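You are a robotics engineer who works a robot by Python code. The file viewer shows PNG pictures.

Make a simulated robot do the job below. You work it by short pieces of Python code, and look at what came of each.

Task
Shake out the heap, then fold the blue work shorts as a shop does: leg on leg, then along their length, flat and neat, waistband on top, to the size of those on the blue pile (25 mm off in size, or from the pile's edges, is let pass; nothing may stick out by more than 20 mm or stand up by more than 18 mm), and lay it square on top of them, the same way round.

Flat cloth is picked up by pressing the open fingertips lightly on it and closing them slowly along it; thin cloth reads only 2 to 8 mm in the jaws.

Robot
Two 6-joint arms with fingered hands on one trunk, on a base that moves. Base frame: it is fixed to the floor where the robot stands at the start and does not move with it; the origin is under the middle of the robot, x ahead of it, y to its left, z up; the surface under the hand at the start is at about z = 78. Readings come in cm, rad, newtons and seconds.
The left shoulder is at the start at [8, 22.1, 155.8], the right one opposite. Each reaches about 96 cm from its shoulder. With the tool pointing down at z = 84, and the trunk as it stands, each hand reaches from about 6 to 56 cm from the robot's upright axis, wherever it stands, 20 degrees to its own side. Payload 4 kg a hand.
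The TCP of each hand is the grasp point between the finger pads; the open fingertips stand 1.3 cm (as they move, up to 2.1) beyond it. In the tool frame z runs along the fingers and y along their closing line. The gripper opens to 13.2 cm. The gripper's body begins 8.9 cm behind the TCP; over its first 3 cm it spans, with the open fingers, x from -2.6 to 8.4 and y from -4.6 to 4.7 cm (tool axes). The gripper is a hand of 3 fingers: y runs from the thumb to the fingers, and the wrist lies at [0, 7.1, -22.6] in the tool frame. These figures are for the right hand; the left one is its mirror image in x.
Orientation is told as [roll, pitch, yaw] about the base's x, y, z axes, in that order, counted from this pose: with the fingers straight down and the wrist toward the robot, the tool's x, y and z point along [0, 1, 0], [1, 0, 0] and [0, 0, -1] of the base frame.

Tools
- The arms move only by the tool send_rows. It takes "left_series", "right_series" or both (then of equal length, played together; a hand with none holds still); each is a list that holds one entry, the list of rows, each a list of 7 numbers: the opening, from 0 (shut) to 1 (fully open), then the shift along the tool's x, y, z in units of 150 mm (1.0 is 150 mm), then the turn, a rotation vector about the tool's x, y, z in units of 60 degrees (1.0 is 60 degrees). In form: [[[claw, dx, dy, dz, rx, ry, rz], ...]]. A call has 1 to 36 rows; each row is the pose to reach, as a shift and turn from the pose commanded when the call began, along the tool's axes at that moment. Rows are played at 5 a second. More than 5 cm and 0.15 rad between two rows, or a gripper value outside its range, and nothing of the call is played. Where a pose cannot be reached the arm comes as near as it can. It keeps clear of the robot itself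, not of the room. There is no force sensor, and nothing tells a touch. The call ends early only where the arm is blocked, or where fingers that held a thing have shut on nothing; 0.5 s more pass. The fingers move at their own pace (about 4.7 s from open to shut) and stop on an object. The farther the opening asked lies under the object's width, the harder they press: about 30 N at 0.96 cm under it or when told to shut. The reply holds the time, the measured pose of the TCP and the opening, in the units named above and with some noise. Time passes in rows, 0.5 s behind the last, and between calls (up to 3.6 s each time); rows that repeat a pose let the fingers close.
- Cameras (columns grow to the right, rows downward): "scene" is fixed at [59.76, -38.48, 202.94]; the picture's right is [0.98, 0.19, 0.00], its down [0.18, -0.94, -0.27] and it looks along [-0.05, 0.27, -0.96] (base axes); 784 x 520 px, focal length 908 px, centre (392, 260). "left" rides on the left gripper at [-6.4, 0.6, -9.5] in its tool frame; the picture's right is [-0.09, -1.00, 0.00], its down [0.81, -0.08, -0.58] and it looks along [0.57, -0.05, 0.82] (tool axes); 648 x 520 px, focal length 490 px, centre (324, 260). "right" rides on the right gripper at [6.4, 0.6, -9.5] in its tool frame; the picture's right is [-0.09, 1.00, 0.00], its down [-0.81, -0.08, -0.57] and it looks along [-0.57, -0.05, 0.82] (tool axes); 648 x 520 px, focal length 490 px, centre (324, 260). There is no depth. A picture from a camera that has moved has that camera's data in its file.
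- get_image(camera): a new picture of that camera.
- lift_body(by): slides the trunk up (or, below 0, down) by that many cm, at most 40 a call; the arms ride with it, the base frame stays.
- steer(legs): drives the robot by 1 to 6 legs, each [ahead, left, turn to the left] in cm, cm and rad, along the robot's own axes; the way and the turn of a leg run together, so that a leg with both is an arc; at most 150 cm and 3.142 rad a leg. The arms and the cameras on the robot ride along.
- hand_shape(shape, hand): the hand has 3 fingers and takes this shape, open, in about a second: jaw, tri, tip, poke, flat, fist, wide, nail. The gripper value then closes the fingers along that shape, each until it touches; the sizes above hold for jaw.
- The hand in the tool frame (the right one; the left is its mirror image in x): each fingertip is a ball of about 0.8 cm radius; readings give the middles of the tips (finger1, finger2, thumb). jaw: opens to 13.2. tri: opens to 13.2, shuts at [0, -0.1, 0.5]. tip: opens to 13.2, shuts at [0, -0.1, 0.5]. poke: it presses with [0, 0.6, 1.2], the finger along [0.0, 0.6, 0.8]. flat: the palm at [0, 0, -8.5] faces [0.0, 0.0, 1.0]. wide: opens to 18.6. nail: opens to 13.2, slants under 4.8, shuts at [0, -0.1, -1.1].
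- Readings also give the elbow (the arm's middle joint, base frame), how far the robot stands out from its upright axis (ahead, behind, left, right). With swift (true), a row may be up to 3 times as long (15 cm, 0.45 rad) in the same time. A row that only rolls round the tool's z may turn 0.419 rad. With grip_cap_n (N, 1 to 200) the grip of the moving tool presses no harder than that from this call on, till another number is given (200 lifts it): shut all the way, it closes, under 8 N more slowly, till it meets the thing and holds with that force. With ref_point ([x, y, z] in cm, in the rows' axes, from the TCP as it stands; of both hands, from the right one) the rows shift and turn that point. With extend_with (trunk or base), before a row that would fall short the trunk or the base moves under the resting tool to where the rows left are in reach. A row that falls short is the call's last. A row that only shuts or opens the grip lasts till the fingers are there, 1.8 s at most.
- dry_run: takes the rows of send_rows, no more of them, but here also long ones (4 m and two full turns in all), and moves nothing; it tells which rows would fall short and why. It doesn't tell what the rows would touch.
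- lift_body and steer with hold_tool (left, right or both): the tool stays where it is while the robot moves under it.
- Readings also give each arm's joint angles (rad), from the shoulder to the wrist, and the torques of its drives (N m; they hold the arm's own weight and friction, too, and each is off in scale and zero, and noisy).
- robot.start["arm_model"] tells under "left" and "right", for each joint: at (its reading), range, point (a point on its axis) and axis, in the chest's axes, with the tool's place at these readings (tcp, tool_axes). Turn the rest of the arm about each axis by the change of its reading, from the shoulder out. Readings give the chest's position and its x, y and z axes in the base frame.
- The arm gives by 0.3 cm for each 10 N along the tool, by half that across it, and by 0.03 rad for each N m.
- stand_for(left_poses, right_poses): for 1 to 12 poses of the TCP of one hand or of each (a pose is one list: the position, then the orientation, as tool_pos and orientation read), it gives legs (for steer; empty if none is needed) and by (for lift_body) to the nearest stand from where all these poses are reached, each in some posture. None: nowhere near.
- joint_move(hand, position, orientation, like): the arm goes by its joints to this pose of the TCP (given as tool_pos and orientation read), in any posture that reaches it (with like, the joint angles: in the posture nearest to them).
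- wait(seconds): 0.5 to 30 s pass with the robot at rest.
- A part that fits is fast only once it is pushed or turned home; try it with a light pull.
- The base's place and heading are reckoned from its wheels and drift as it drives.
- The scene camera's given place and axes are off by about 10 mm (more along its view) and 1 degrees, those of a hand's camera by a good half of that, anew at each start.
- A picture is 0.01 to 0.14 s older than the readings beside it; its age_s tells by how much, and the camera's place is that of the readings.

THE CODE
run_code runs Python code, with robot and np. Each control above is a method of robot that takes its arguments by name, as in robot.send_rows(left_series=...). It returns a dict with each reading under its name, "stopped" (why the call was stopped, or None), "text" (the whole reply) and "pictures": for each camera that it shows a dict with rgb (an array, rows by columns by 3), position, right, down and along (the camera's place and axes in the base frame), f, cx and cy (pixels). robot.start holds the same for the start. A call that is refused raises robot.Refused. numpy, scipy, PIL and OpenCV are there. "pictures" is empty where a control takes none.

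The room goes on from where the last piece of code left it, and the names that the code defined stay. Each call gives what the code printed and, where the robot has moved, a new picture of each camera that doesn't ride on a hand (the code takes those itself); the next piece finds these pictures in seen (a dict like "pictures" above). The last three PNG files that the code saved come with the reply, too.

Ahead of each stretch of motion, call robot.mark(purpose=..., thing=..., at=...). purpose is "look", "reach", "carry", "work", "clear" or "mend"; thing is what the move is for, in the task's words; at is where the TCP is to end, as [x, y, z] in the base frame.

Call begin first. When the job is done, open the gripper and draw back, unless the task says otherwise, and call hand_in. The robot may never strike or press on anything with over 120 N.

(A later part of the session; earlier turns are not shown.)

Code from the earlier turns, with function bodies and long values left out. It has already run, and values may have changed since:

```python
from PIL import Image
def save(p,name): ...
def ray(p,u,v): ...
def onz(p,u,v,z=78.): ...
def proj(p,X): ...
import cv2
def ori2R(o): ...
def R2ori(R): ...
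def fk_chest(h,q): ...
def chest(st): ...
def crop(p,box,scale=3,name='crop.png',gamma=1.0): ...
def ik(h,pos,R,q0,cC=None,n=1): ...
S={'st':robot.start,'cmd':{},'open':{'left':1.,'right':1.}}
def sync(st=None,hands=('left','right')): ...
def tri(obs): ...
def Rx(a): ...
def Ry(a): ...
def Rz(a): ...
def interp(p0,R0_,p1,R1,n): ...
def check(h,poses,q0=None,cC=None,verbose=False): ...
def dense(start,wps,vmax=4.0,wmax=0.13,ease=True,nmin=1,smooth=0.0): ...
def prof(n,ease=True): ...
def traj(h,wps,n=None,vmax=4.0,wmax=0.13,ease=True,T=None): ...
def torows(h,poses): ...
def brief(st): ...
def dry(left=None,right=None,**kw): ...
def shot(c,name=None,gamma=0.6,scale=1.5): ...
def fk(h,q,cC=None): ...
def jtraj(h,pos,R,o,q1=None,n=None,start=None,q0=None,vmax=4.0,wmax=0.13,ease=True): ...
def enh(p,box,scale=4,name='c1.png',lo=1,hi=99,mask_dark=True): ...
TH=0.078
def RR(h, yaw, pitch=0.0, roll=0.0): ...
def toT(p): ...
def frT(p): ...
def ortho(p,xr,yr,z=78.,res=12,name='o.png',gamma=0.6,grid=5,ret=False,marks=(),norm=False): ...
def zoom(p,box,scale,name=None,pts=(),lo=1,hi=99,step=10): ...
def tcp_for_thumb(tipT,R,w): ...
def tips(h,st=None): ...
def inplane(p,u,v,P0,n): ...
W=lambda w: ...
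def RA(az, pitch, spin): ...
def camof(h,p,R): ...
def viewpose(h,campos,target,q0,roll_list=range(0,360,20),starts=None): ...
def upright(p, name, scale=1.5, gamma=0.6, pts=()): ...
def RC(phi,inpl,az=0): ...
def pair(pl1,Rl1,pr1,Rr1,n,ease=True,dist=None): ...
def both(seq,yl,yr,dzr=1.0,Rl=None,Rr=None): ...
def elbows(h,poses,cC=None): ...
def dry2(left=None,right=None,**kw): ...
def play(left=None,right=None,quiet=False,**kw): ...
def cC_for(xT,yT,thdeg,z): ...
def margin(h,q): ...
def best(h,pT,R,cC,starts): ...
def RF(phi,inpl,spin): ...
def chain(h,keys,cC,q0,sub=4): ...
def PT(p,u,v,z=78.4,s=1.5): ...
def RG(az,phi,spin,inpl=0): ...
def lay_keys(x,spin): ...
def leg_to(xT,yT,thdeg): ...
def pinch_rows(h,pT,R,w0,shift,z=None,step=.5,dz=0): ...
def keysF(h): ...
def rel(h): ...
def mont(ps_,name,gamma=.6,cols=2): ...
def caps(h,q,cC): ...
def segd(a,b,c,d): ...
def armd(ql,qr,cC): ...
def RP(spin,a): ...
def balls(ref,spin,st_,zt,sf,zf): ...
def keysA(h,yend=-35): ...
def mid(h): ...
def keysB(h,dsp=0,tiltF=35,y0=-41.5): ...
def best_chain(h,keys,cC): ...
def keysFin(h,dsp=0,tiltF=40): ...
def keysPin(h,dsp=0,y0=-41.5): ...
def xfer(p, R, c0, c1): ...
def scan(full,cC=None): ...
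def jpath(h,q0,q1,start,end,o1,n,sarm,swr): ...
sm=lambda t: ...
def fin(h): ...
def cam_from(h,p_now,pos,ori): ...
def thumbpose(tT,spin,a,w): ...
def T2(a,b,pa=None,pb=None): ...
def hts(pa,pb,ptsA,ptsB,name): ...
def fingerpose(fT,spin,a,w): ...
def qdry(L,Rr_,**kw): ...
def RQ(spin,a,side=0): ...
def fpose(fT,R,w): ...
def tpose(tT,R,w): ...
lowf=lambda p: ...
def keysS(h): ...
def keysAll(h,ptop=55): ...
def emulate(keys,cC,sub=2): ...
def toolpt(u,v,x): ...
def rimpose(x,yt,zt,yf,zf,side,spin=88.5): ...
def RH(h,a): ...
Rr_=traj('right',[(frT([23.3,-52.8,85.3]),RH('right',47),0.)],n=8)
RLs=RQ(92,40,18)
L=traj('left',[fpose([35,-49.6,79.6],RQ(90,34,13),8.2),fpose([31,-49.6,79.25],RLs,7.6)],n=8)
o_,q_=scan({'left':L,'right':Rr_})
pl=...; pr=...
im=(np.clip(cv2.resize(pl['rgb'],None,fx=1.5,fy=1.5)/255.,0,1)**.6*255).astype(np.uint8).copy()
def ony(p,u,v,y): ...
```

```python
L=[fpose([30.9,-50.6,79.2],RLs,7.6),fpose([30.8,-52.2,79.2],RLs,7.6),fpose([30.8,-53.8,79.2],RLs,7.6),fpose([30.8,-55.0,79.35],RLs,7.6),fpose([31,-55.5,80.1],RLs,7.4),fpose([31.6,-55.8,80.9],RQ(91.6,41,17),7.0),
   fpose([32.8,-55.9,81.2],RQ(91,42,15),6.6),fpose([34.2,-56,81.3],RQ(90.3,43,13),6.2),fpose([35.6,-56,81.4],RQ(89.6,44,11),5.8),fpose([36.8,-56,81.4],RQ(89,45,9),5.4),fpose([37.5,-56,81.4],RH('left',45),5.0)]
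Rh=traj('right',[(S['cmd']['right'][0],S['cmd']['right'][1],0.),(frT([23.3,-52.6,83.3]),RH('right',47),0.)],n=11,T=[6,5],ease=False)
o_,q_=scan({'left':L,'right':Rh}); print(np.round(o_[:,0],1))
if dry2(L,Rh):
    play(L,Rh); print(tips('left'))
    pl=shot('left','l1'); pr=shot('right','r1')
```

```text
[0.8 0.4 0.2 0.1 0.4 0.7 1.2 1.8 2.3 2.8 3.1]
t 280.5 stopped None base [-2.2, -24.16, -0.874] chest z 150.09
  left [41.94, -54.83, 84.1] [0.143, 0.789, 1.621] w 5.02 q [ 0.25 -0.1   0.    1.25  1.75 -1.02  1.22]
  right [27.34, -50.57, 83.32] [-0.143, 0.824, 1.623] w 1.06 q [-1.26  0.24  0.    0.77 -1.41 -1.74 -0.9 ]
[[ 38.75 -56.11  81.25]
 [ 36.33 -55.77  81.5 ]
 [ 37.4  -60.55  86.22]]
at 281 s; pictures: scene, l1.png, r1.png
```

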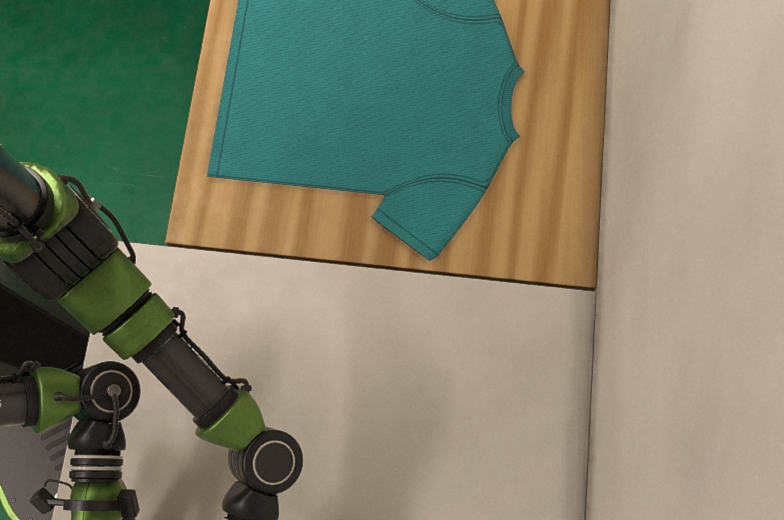

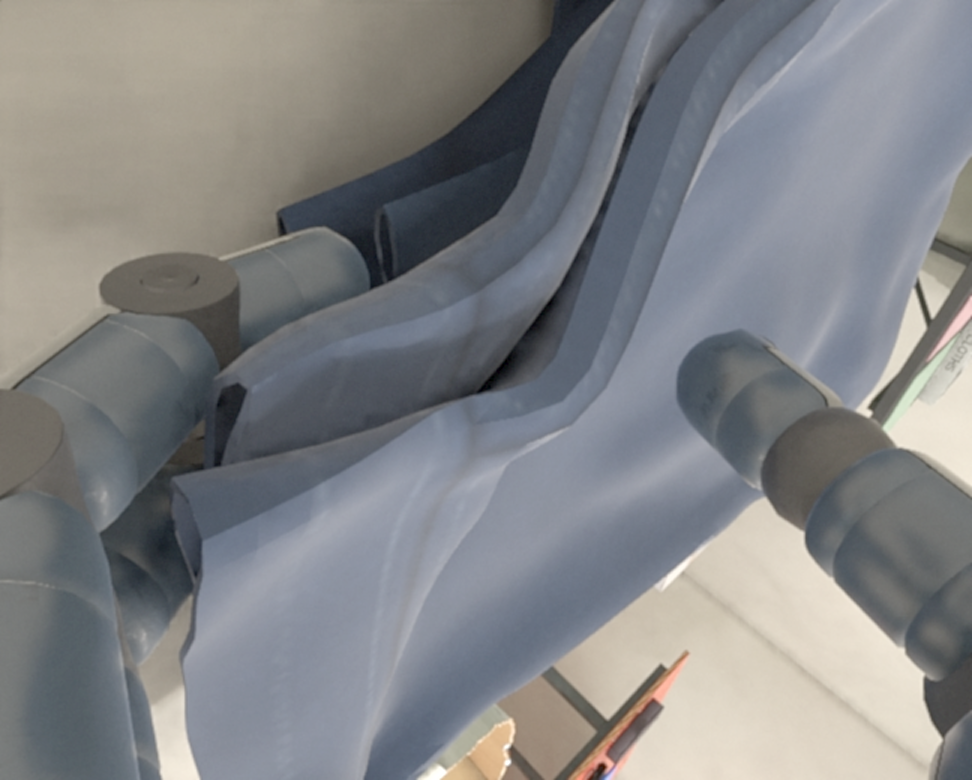

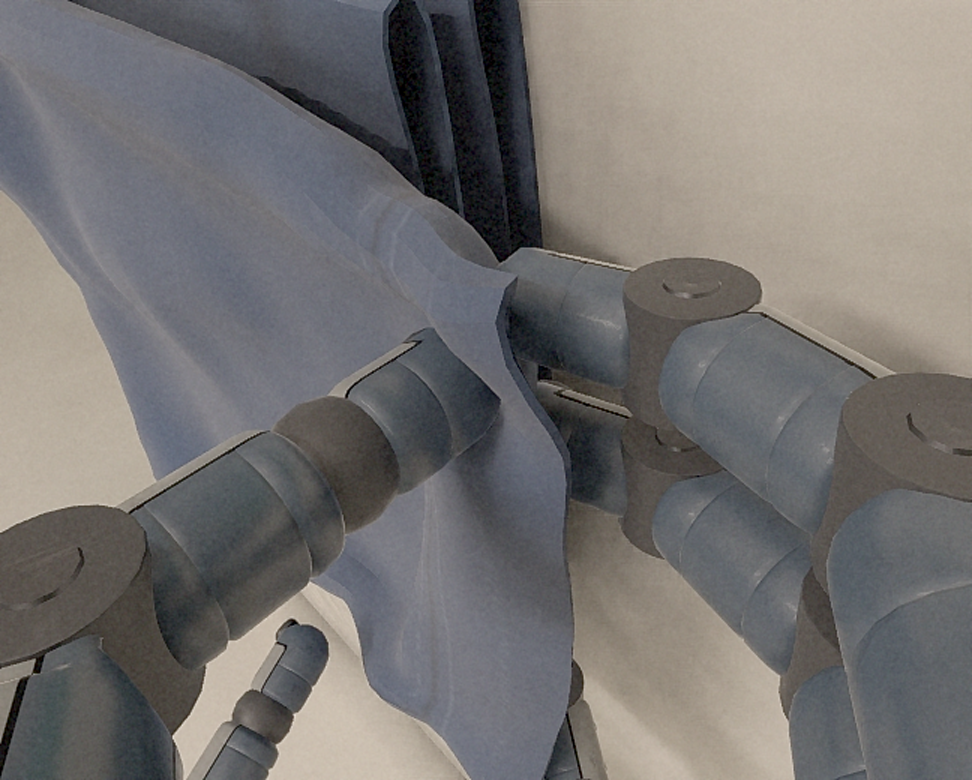

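```python
L=[fpose([37.6,-56,81.4+.3*i/7],RH('left',45),w) for i,w in enumerate(np.linspace(4.45,1.2,7))]
L+=[(L[-1][0],L[-1][1],0.)]*2
Rh=[(*S['cmd']['right'],0.)]*len(L)
if dry2(L,Rh):
    play(L,Rh); print(tips('left'),S['st']['left_fingertips'],toT(S['cmd']['left'][0]))
    pl=shot('left','l1'); pr=shot('right','r1')
```

```text
t 287.5 stopped None base [-2.2, -24.16, -0.874] chest z 150.09
  left [41.93, -53.44, 83.05] [0.143, 0.787, 1.621] w 1.36 q [ 0.29 -0.11  0.    1.22  1.75 -1.06  1.19]
  right [27.33, -50.58, 83.32] [-0.141, 0.824, 1.623] w 1.06 q [-1.26  0.24  0.    0.77 -1.41 -1.74 -0.9 ]
[[ 38.81 -56.26  82.11]
 [ 36.43 -56.03  82.47]
 [ 37.68 -56.83  83.56]] [[-1.21, 0.89, 0.27], [1.2, 0.75, 0.24], [-0.03, -0.56, -0.16]] [ 37.65 -56.64  83.  ]
at 288 s; pictures: scene, l1.png, r1.png
```

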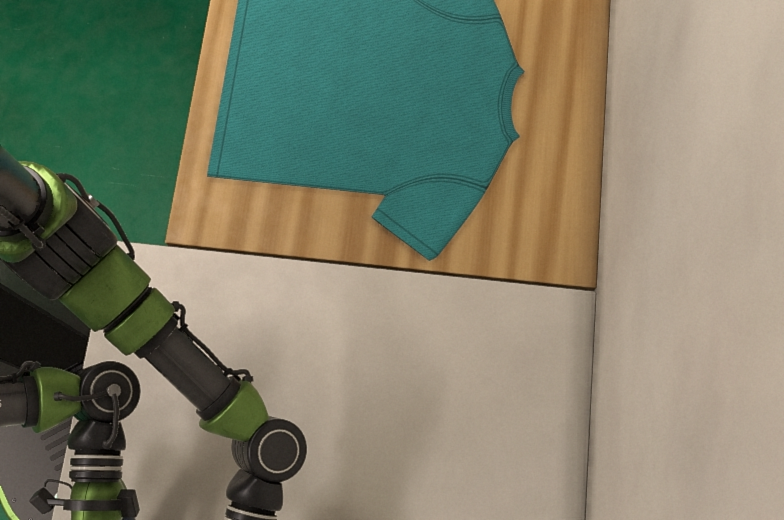

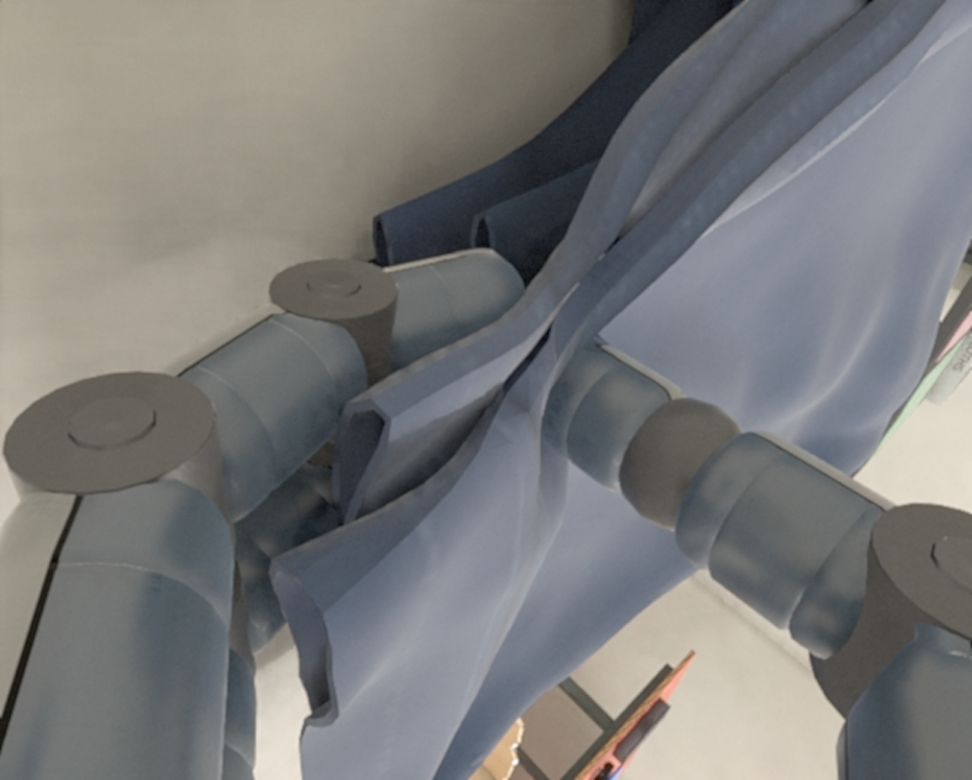

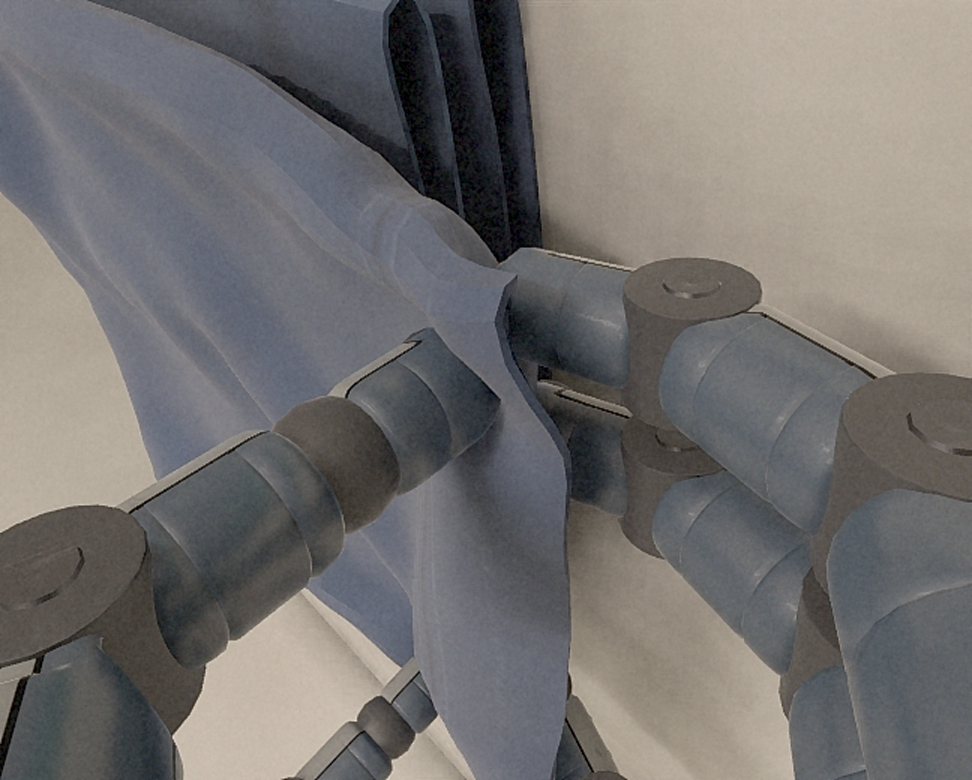

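```python
print(tips('right'))
R=RH('right',47)
Rr_=[fpose([23.3,-51.95,82.3],R,w) for w in (1.7,2.3,2.9)]+[fpose([23.3,y,z],RH('right',45),w) for y,z,w in ((-52.3,81.6,3.4),(-53.0,80.7,3.9),(-54.0,80.3,4.4),(-55.0,80.4,4.6),(-55.6,81.0,4.6))]
L=[(*S['cmd']['left'],0.)]*len(Rr_)
if dry2(L,Rr_):
    play(L,Rr_); print(tips('right'))
    pl=shot('left','l1'); pr=shot('right','r1')
```

```text
[[ 22.13 -52.5   82.55]
 [ 24.57 -52.2   82.72]
 [ 23.35 -53.08  83.9 ]]
t 289.6 stopped None base [-2.2, -24.16, -0.874] chest z 150.09
  left [41.9, -53.44, 83.06] [0.143, 0.787, 1.621] w 1.26 q [ 0.29 -0.11  0.    1.22  1.75 -1.06  1.19]
  right [27.56, -55.31, 83.61] [-0.145, 0.784, 1.62] w 4.61 q [-1.14  0.16  0.    0.92 -1.45 -1.62 -0.98]
[[ 22.06 -55.41  80.9 ]
 [ 24.59 -55.38  81.22]
 [ 23.17 -59.82  85.61]]
at 290 s; pictures: scene, l1.png, r1.png
```

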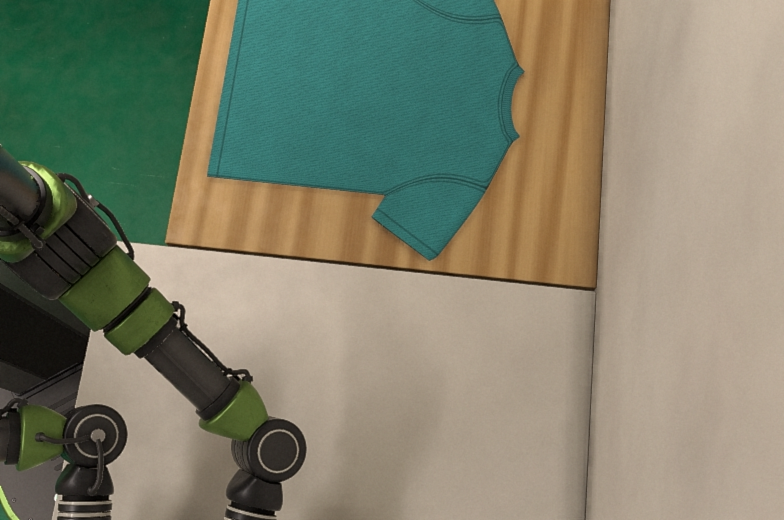

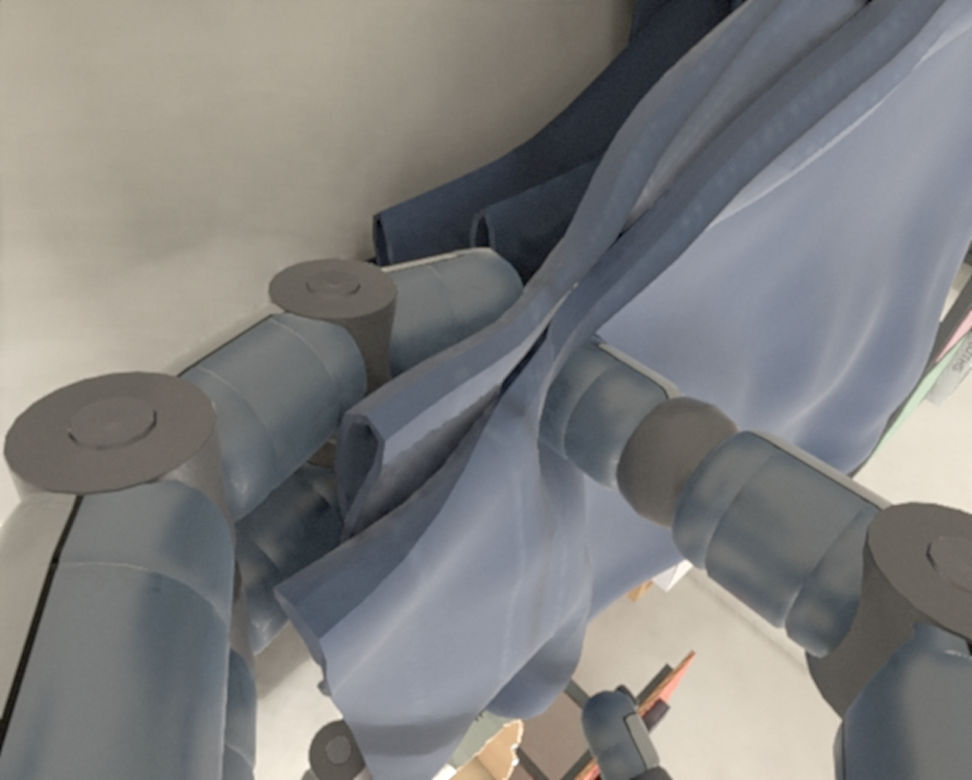

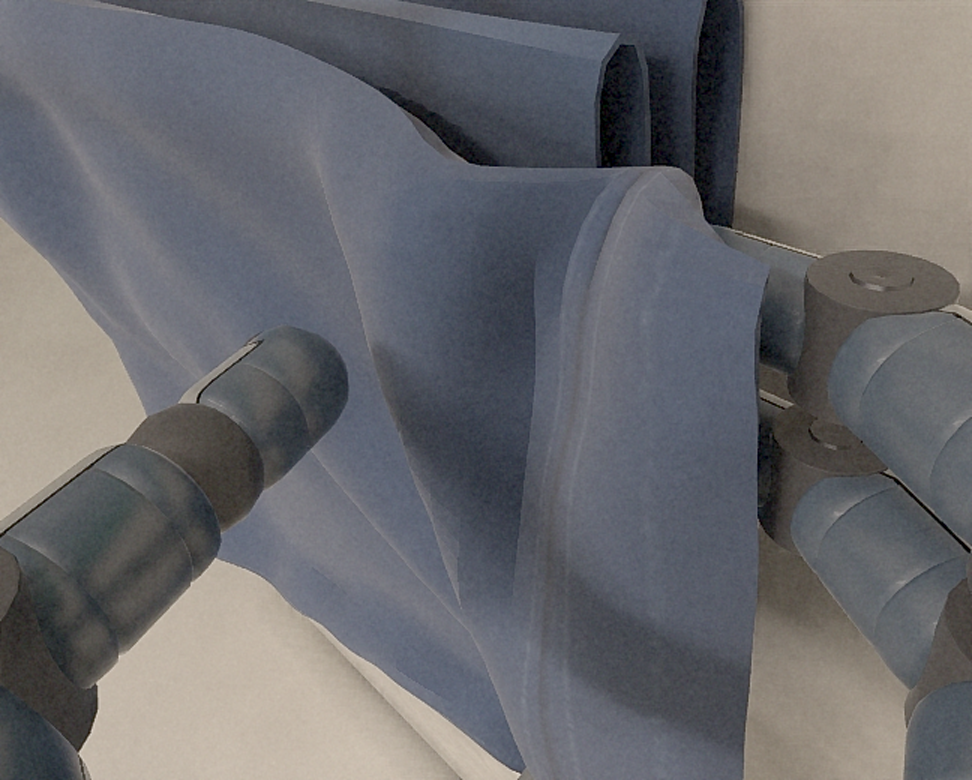

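```python
Rr_=[fpose([23.3,y,z],RH('right',a),w) for y,z,a,w in ((-55.2,80.3,45,5.0),(-54.8,79.5,46,5.5),(-54.8,79.2,46,5.8),(-55.4,79.25,46,5.8))]
L=[(*S['cmd']['left'],0.)]*len(Rr_)
if dry2(L,Rr_):
    play(L,Rr_); print(tips('right'))
    pl=shot('left','l1'); pr=shot('right','r1')
```

```text
t 291.0 stopped None base [-2.2, -24.16, -0.874] chest z 150.09
  left [41.92, -53.45, 83.05] [0.143, 0.787, 1.621] w 1.26 q [ 0.29 -0.11  0.    1.22  1.75 -1.06  1.19]
  right [27.57, -55.55, 82.31] [-0.134, 0.803, 1.627] w 5.87 q [-1.14  0.21  0.    0.8  -1.46 -1.62 -0.91]
[[ 22.08 -55.39  79.21]
 [ 24.51 -55.14  79.27]
 [ 23.04 -60.48  84.7 ]]
at 291 s; pictures: scene, l1.png, r1.png
```

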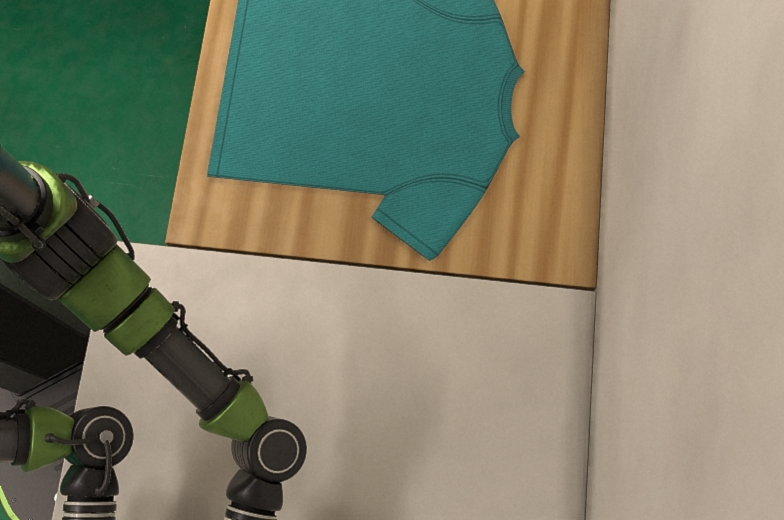

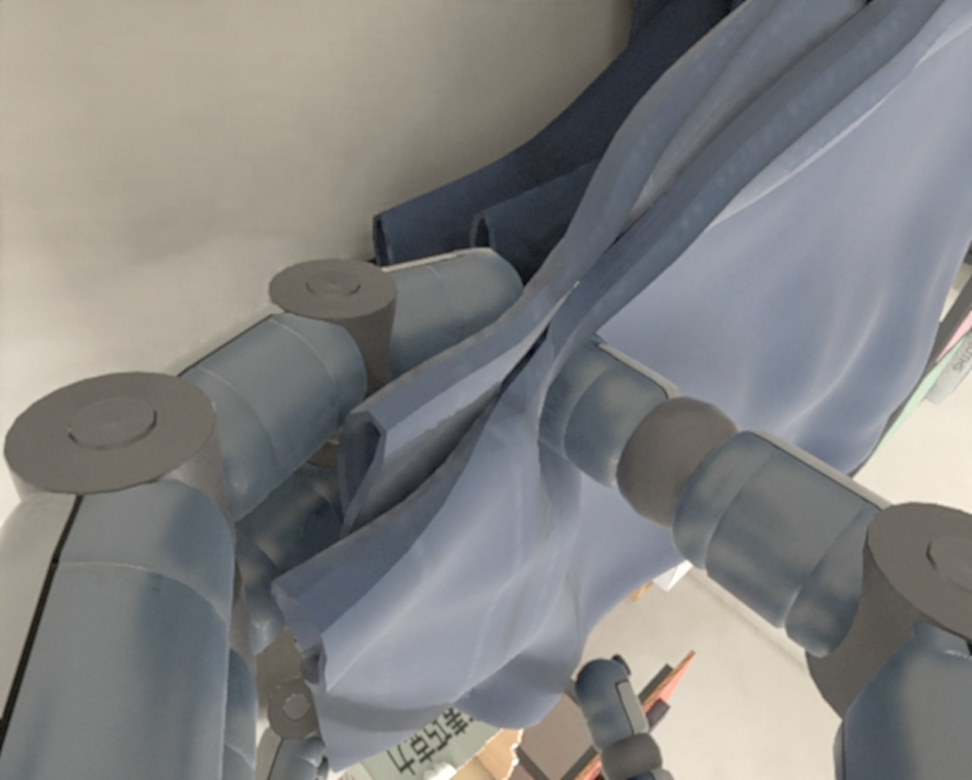

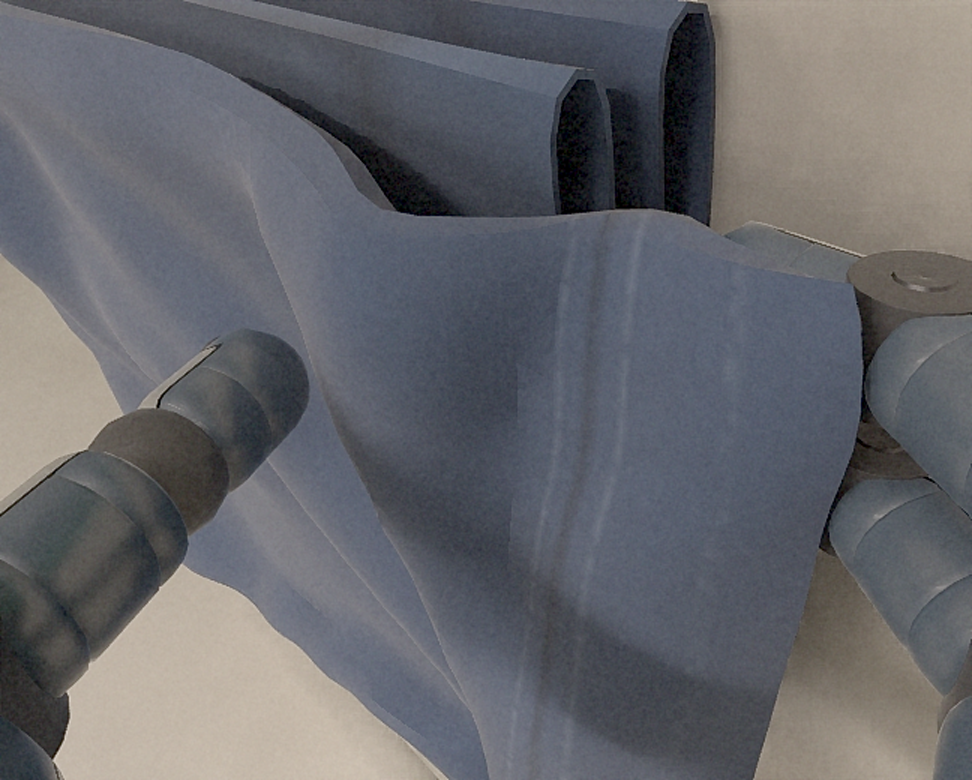

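```python
Rr_=[fpose([23.4,y,z],RH('right',45),w) for y,z,w in ((-55.5,79.9,5.6),(-55.7,80.7,5.1),(-55.8,81.2,4.55),(-55.8,81.4,4.0),(-55.8,81.5,3.45),(-55.7,81.6,2.9),(-55.6,81.7,2.35),(-55.5,81.7,1.8),(-55.4,81.7,1.25))]
Rr_+=[(Rr_[-1][0],Rr_[-1][1],0.)]*2
L=[(*S['cmd']['left'],0.)]*len(Rr_)
if dry2(L,Rr_):
    play(L,Rr_); print(tips('right'),S['st']['right_fingertips'],toT(S['cmd']['right'][0]))
    pl=shot('left','l1'); pr=shot('right','r1')
```

```text
t 294.1 stopped None base [-2.2, -24.16, -0.874] chest z 150.09
  left [41.93, -53.45, 83.06] [0.143, 0.787, 1.621] w 1.26 q [ 0.29 -0.11  0.    1.22  1.75 -1.06  1.19]
  right [27.62, -54.0, 83.1] [-0.138, 0.785, 1.623] w 1.07 q [-1.17  0.19  0.    0.87 -1.44 -1.64 -0.95]
[[ 22.19 -55.61  81.92]
 [ 24.59 -55.46  82.21]
 [ 23.41 -56.62  83.61]] [[1.22, 1.08, 0.42], [-1.2, 1.03, 0.4], [-0.09, -0.81, 0.1]] [ 23.31 -56.06  83.06]
at 294 s; pictures: scene, l1.png, r1.png
```

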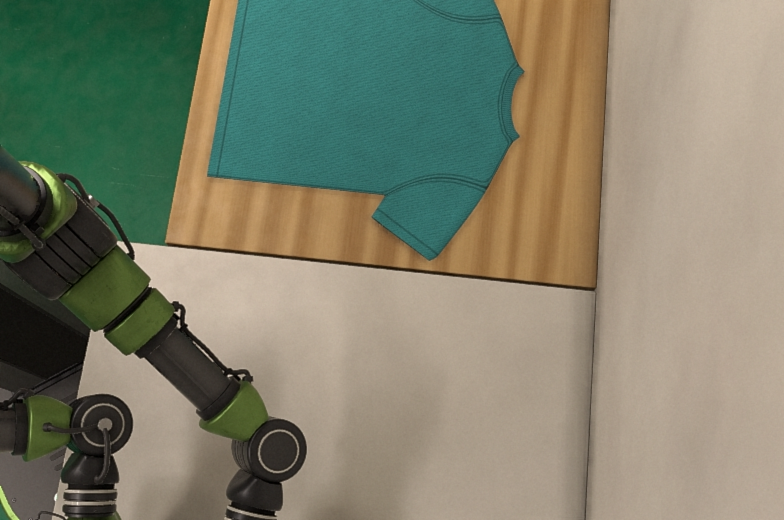

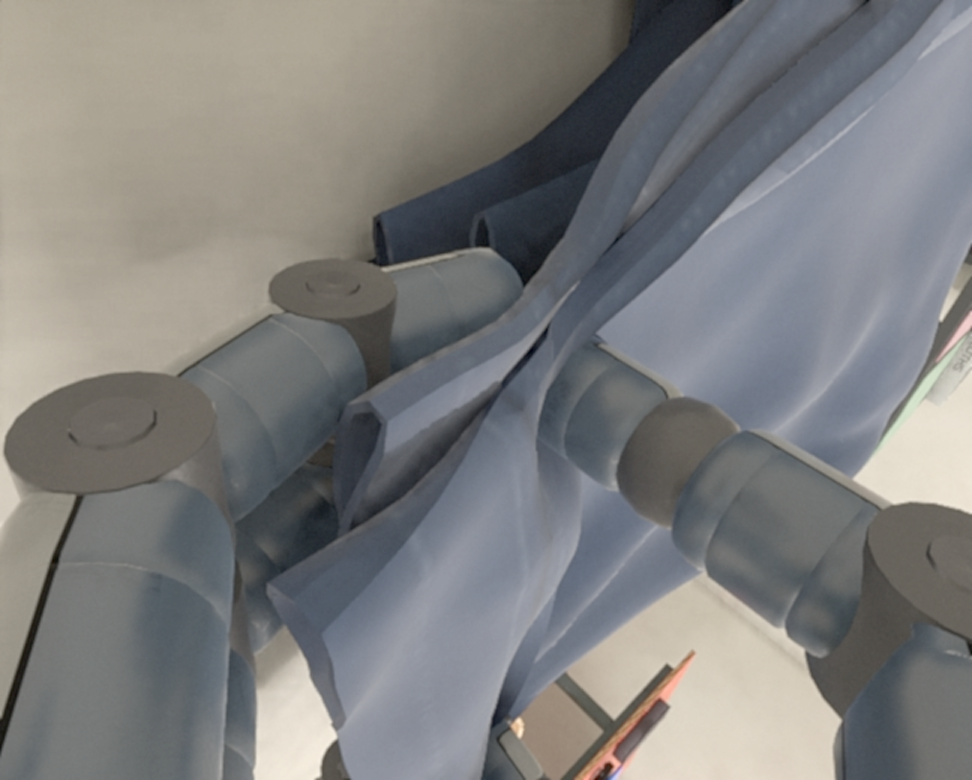

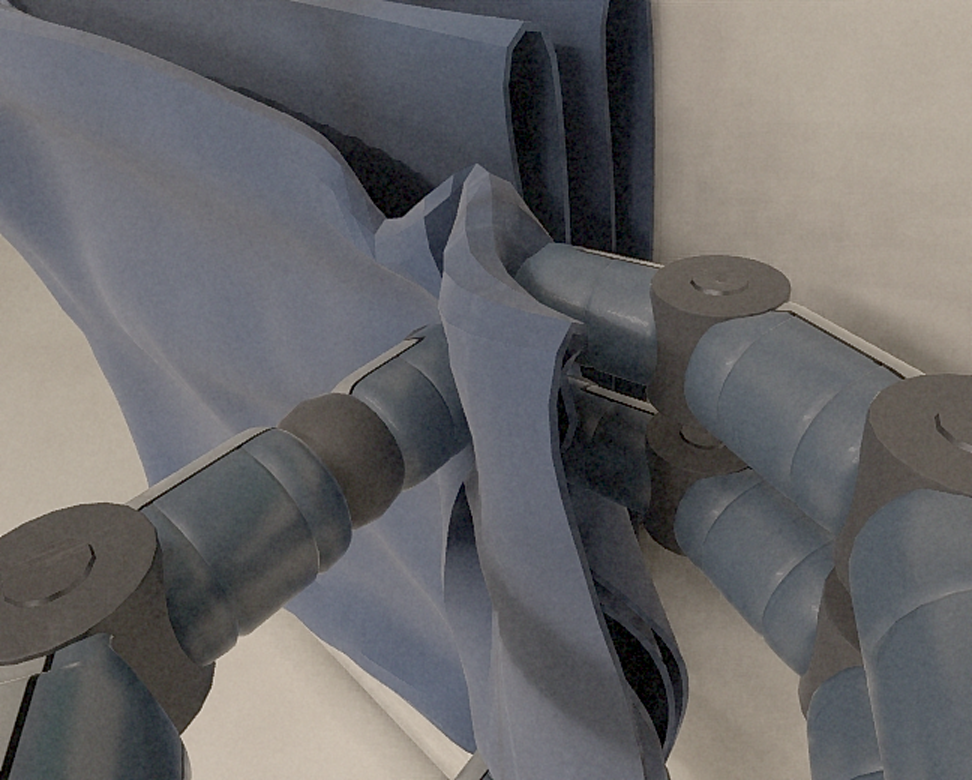

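```python
robot.mark(purpose='work',thing='blue work shorts (hang by the waistband to lay the length fold anew)',at=list(map(float,frT([30.5,-62,128]))))
L=traj('left',[(frT([37.8,-56.6,87]),RH('left',43),0.),(frT([37.8,-62,99]),RH('left',32),0.)],n=9)
Rr_=traj('right',[(frT([23.3,-56.4,86.6]),RH('right',43),0.),(frT([23.3,-62,98.0]),RH('right',32),0.)],n=9)
if dry2(L,Rr_):
    play(L,Rr_); print(S['st']['left_fingertips'],S['st']['right_fingertips'])
    pl=shot('left','l1'); pr=shot('right','r1')
```

```text
t 296.5 stopped None base [-2.2, -24.16, -0.874] chest z 150.08
  left [42.47, -58.81, 99.03] [0.141, 0.56, 1.625] w 1.14 q [ 0.1  -0.1   0.    1.83  1.06 -0.96  2.14]
  right [28.0, -59.93, 98.06] [-0.143, 0.562, 1.623] w 1.09 q [-0.94 -0.01  0.    1.71 -1.26 -1.51 -1.6 ]
[[-1.21, 0.89, 0.27], [1.2, 0.77, 0.31], [0.02, -0.71, 0.07]] [[1.22, 1.08, 0.42], [-1.2, 1.03, 0.4], [-0.04, -0.7, 0.07]]
at 297 s; pictures: scene, l1.png, r1.png
```

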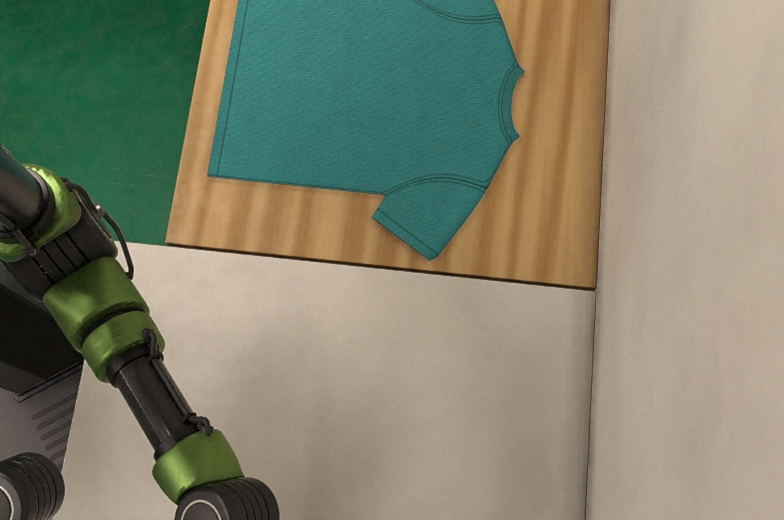

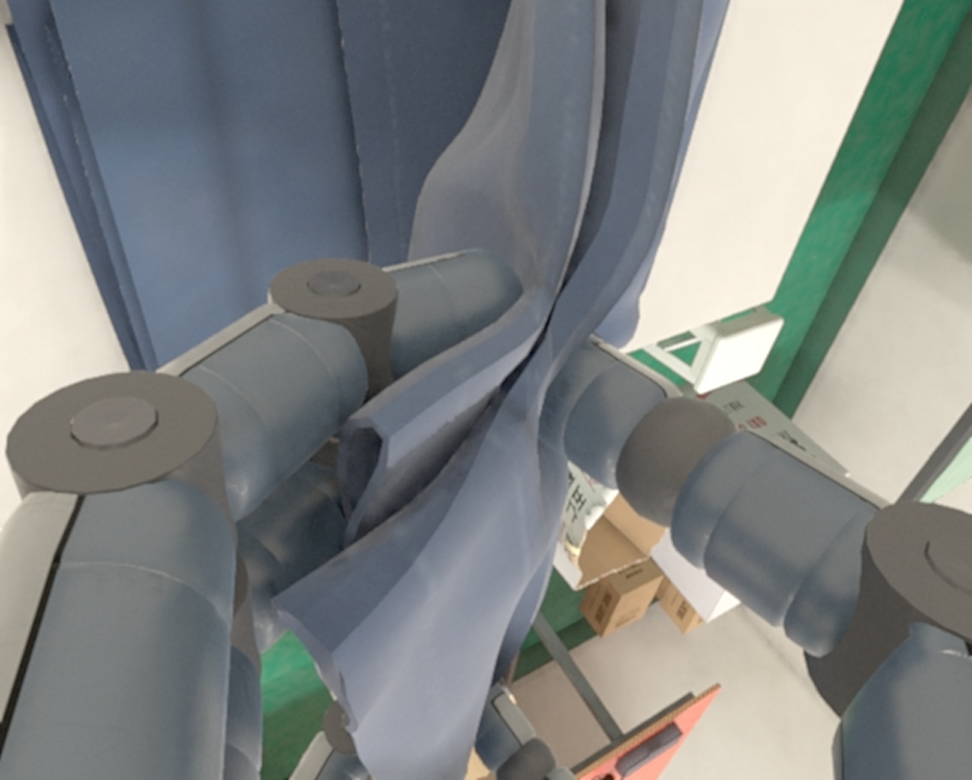

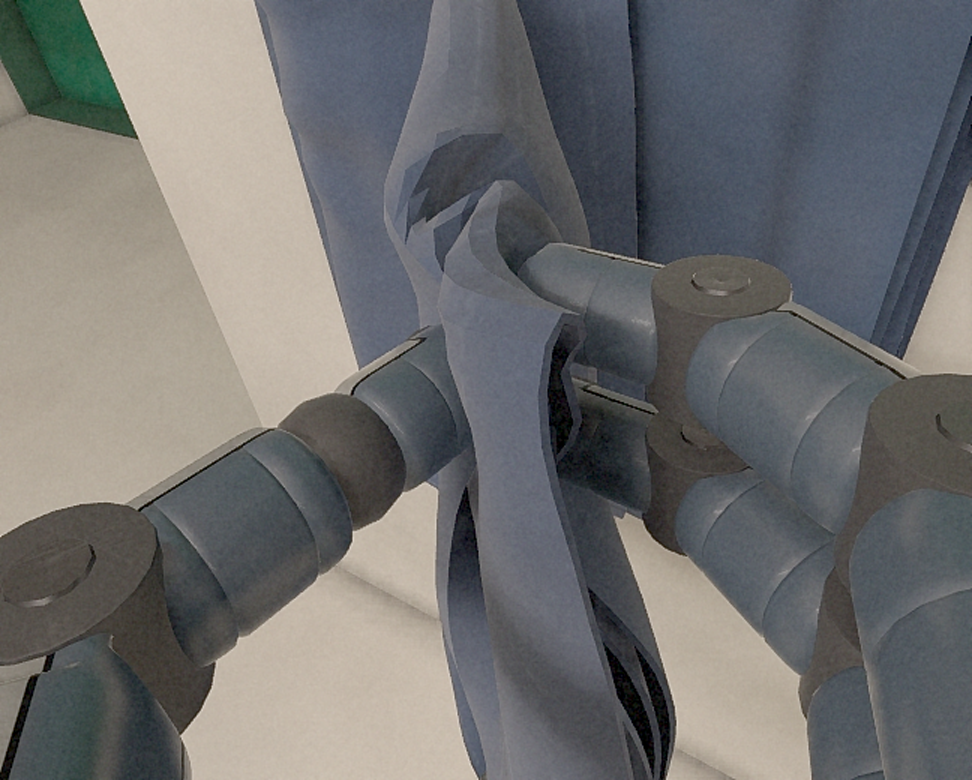

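```python
for pt in (20,26,32,38):
    L=traj('left',[(frT([37.8,-68,112]),RH('left',28),0.),(frT([37.8,-66,127]),RH('left',pt),0.),(frT([37.8,-61,127]),RH('left',pt),0.)],n=16)
    Rr_=traj('right',[(frT([23.4,-68,110.4]),RH('right',28),0.),(frT([23.4,-66,125.2]),RH('right',pt),0.),(frT([23.4,-61,125.2]),RH('right',pt),0.)],n=16)
    print(pt,check('left',L),check('right',Rr_),qdry(L,Rr_))
```

```text
20 (array([ 0.05,  0.39,  0.  ,  2.27,  0.69, -1.73,  2.95]), np.float64(0.0), np.float64(0.09)) (array([-0.86,  0.37,  0.  ,  2.22, -1.13, -1.91, -2.41]), np.float64(0.0), np.float64(0.07)) (True, '')
26 (array([ 0.08,  0.33,  0.  ,  2.31,  0.75, -1.62,  2.91]), np.float64(0.0), np.float64(0.09)) (array([-0.91,  0.33,  0.  ,  2.21, -1.22, -1.84, -2.39]), np.float64(0.0), np.float64(0.07)) (True, '')
32 (array([ 0.11,  0.26,  0.  ,  2.34,  0.81, -1.51,  2.86]), np.float64(0.0), np.float64(0.09)) (array([-0.96,  0.3 ,  0.  ,  2.2 , -1.31, -1.76, -2.36]), np.float64(0.0), np.float64(0.07)) (True, '')
38 (array([ 0.14,  0.19,  0.  ,  2.35,  0.88, -1.39,  2.8 ]), np.float64(0.0), np.float64(0.09)) (array([-0.99,  0.26,  0.  ,  2.18, -1.4 , -1.7 , -2.32]), np.float64(0.0), np.float64(0.07)) (True, '')
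at 297 s; pictures: scene
```

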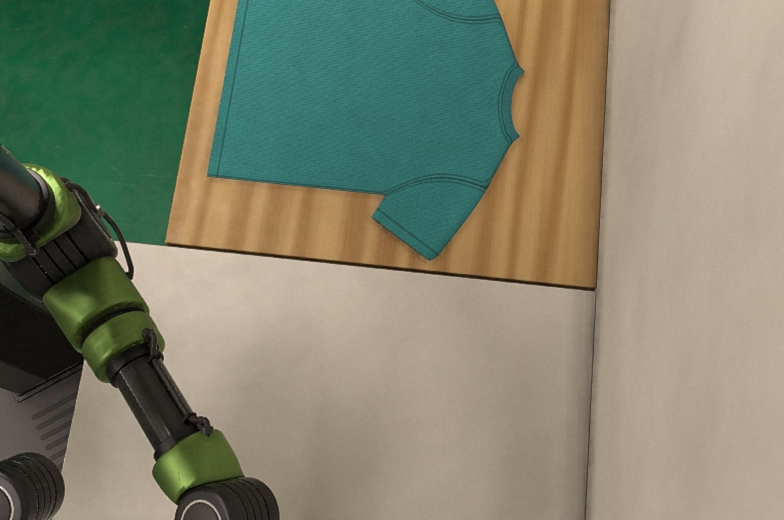

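```python
L=traj('left',[(frT([37.8,-68,112]),RH('left',26),0.),(frT([37.8,-66,127.5]),RH('left',22),0.),(frT([37.8,-61,127.5]),RH('left',22),0.)],n=17)
Rr_=traj('right',[(frT([23.4,-68,110.4]),RH('right',26),0.),(frT([23.4,-66,125.7]),RH('right',22),0.),(frT([23.4,-61,125.7]),RH('right',22),0.)],n=17)
if dry2(L,Rr_):
    play(L,Rr_); print(S['st']['left_fingertips'],S['st']['right_fingertips'])
    pl=shot('left','l1'); pr=shot('right','r1')
```

```text
t 300.9 stopped None base [-2.2, -24.16, -0.874] chest z 150.09
  left [42.43, -57.75, 127.51] [0.143, 0.389, 1.62] w 1.1 q [ 0.06  0.38  0.    2.31  0.72 -1.72  2.95]
  right [28.11, -58.87, 125.69] [-0.141, 0.384, 1.623] w 1.1 q [-0.89  0.37  0.    2.24 -1.18 -1.9  -2.43]
[[-1.23, 0.99, 0.31], [1.2, 0.77, 0.31], [0.07, -0.67, 0.01]] [[1.22, 1.08, 0.42], [-1.2, 1.03, 0.4], [-0.04, -0.7, 0.07]]
at 302 s; pictures: scene, l1.png, r1.png
```

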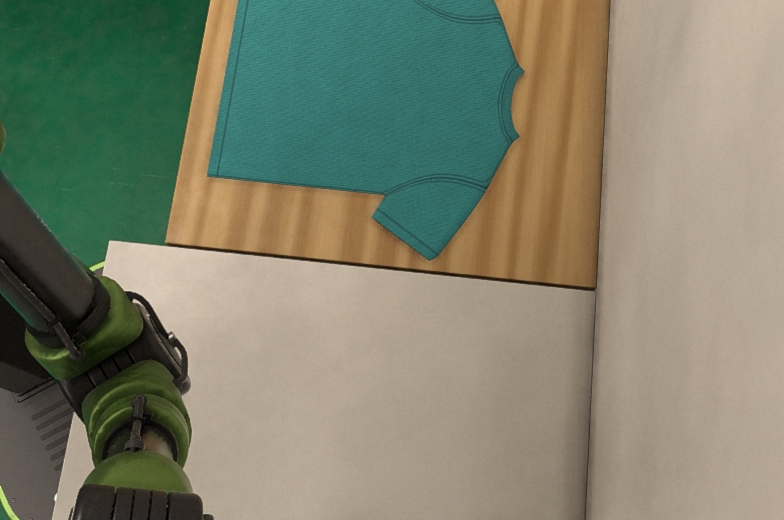

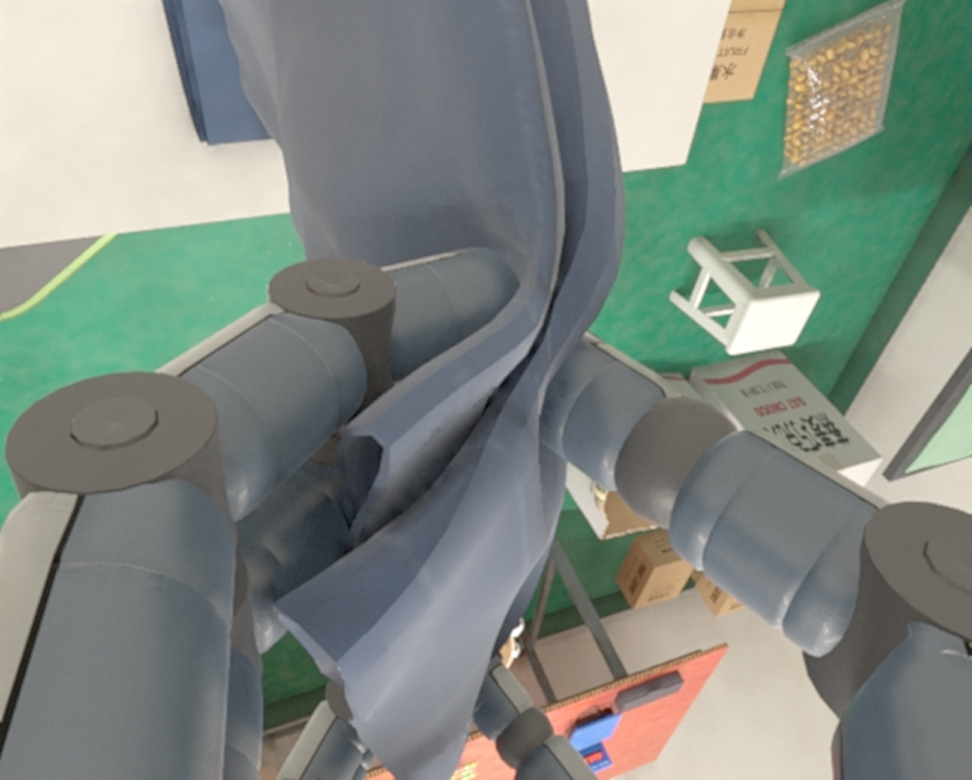

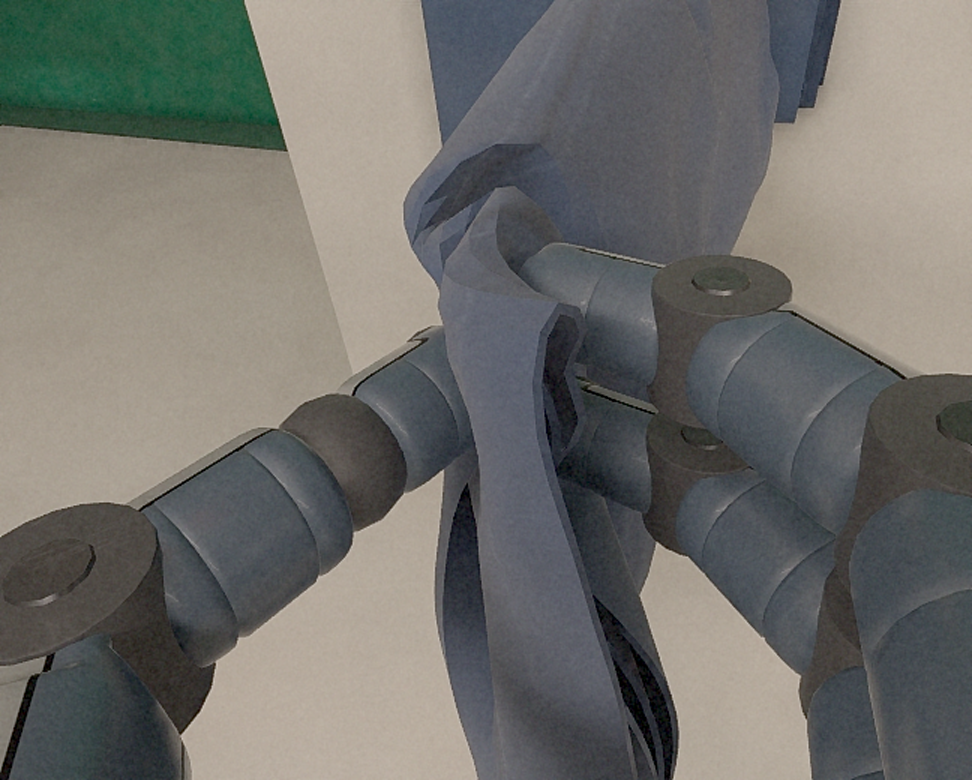

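```python
robot.mark(purpose='work',thing='blue work shorts (lay the legs on the pile)',at=list(map(float,frT([30.2,-84,106]))))
def layk(h):
    x,dz=(37.8,0) if h=='left' else (23.4,-1.8)
    dy=-.25 if h=='left' else .25
    return [(frT([x+dx,y+dy,z+dz]),RH(h,a),0.) for dx,y,z,a in ((0,-62.2,123.6,21),(-.1,-68,122.4,17),(-.3,-73,118,12),(-.6,-84,107,0))]
L=traj('left',layk('left'),n=22,T=[3,4,4,9]); Rr_=traj('right',layk('right'),n=22,T=[3,4,4,9])
print(check('left',L),check('right',Rr_)); print(elbows('right',Rr_)[:,4].min())
if dry2(L,Rr_):
    play(L,Rr_)
    pl=shot('left','l1'); pr=shot('right','r1')
```

```text
(array([-0.26,  0.78,  0.  ,  0.98,  0.37, -1.16,  2.77]), np.float64(0.0), np.float64(0.11)) (array([-0.23,  0.38,  0.  ,  1.62, -0.44, -1.43, -2.29]), np.float64(0.0), np.float64(0.06))
-1.8874903306338493
t 307.5 stopped None base [-2.2, -24.16, -0.874] chest z 150.09
  left [43.56, -81.06, 107.04] [0.134, 0.0, 1.618] w 1.09 q [-0.26  0.76  0.    1.04  0.37 -1.19  2.78]
  right [29.15, -81.7, 105.23] [-0.136, 0.002, 1.616] w 1.12 q [-0.23  0.37  0.    1.65 -0.45 -1.45 -2.29]
at 308 s; pictures: scene, l1.png, r1.png
```

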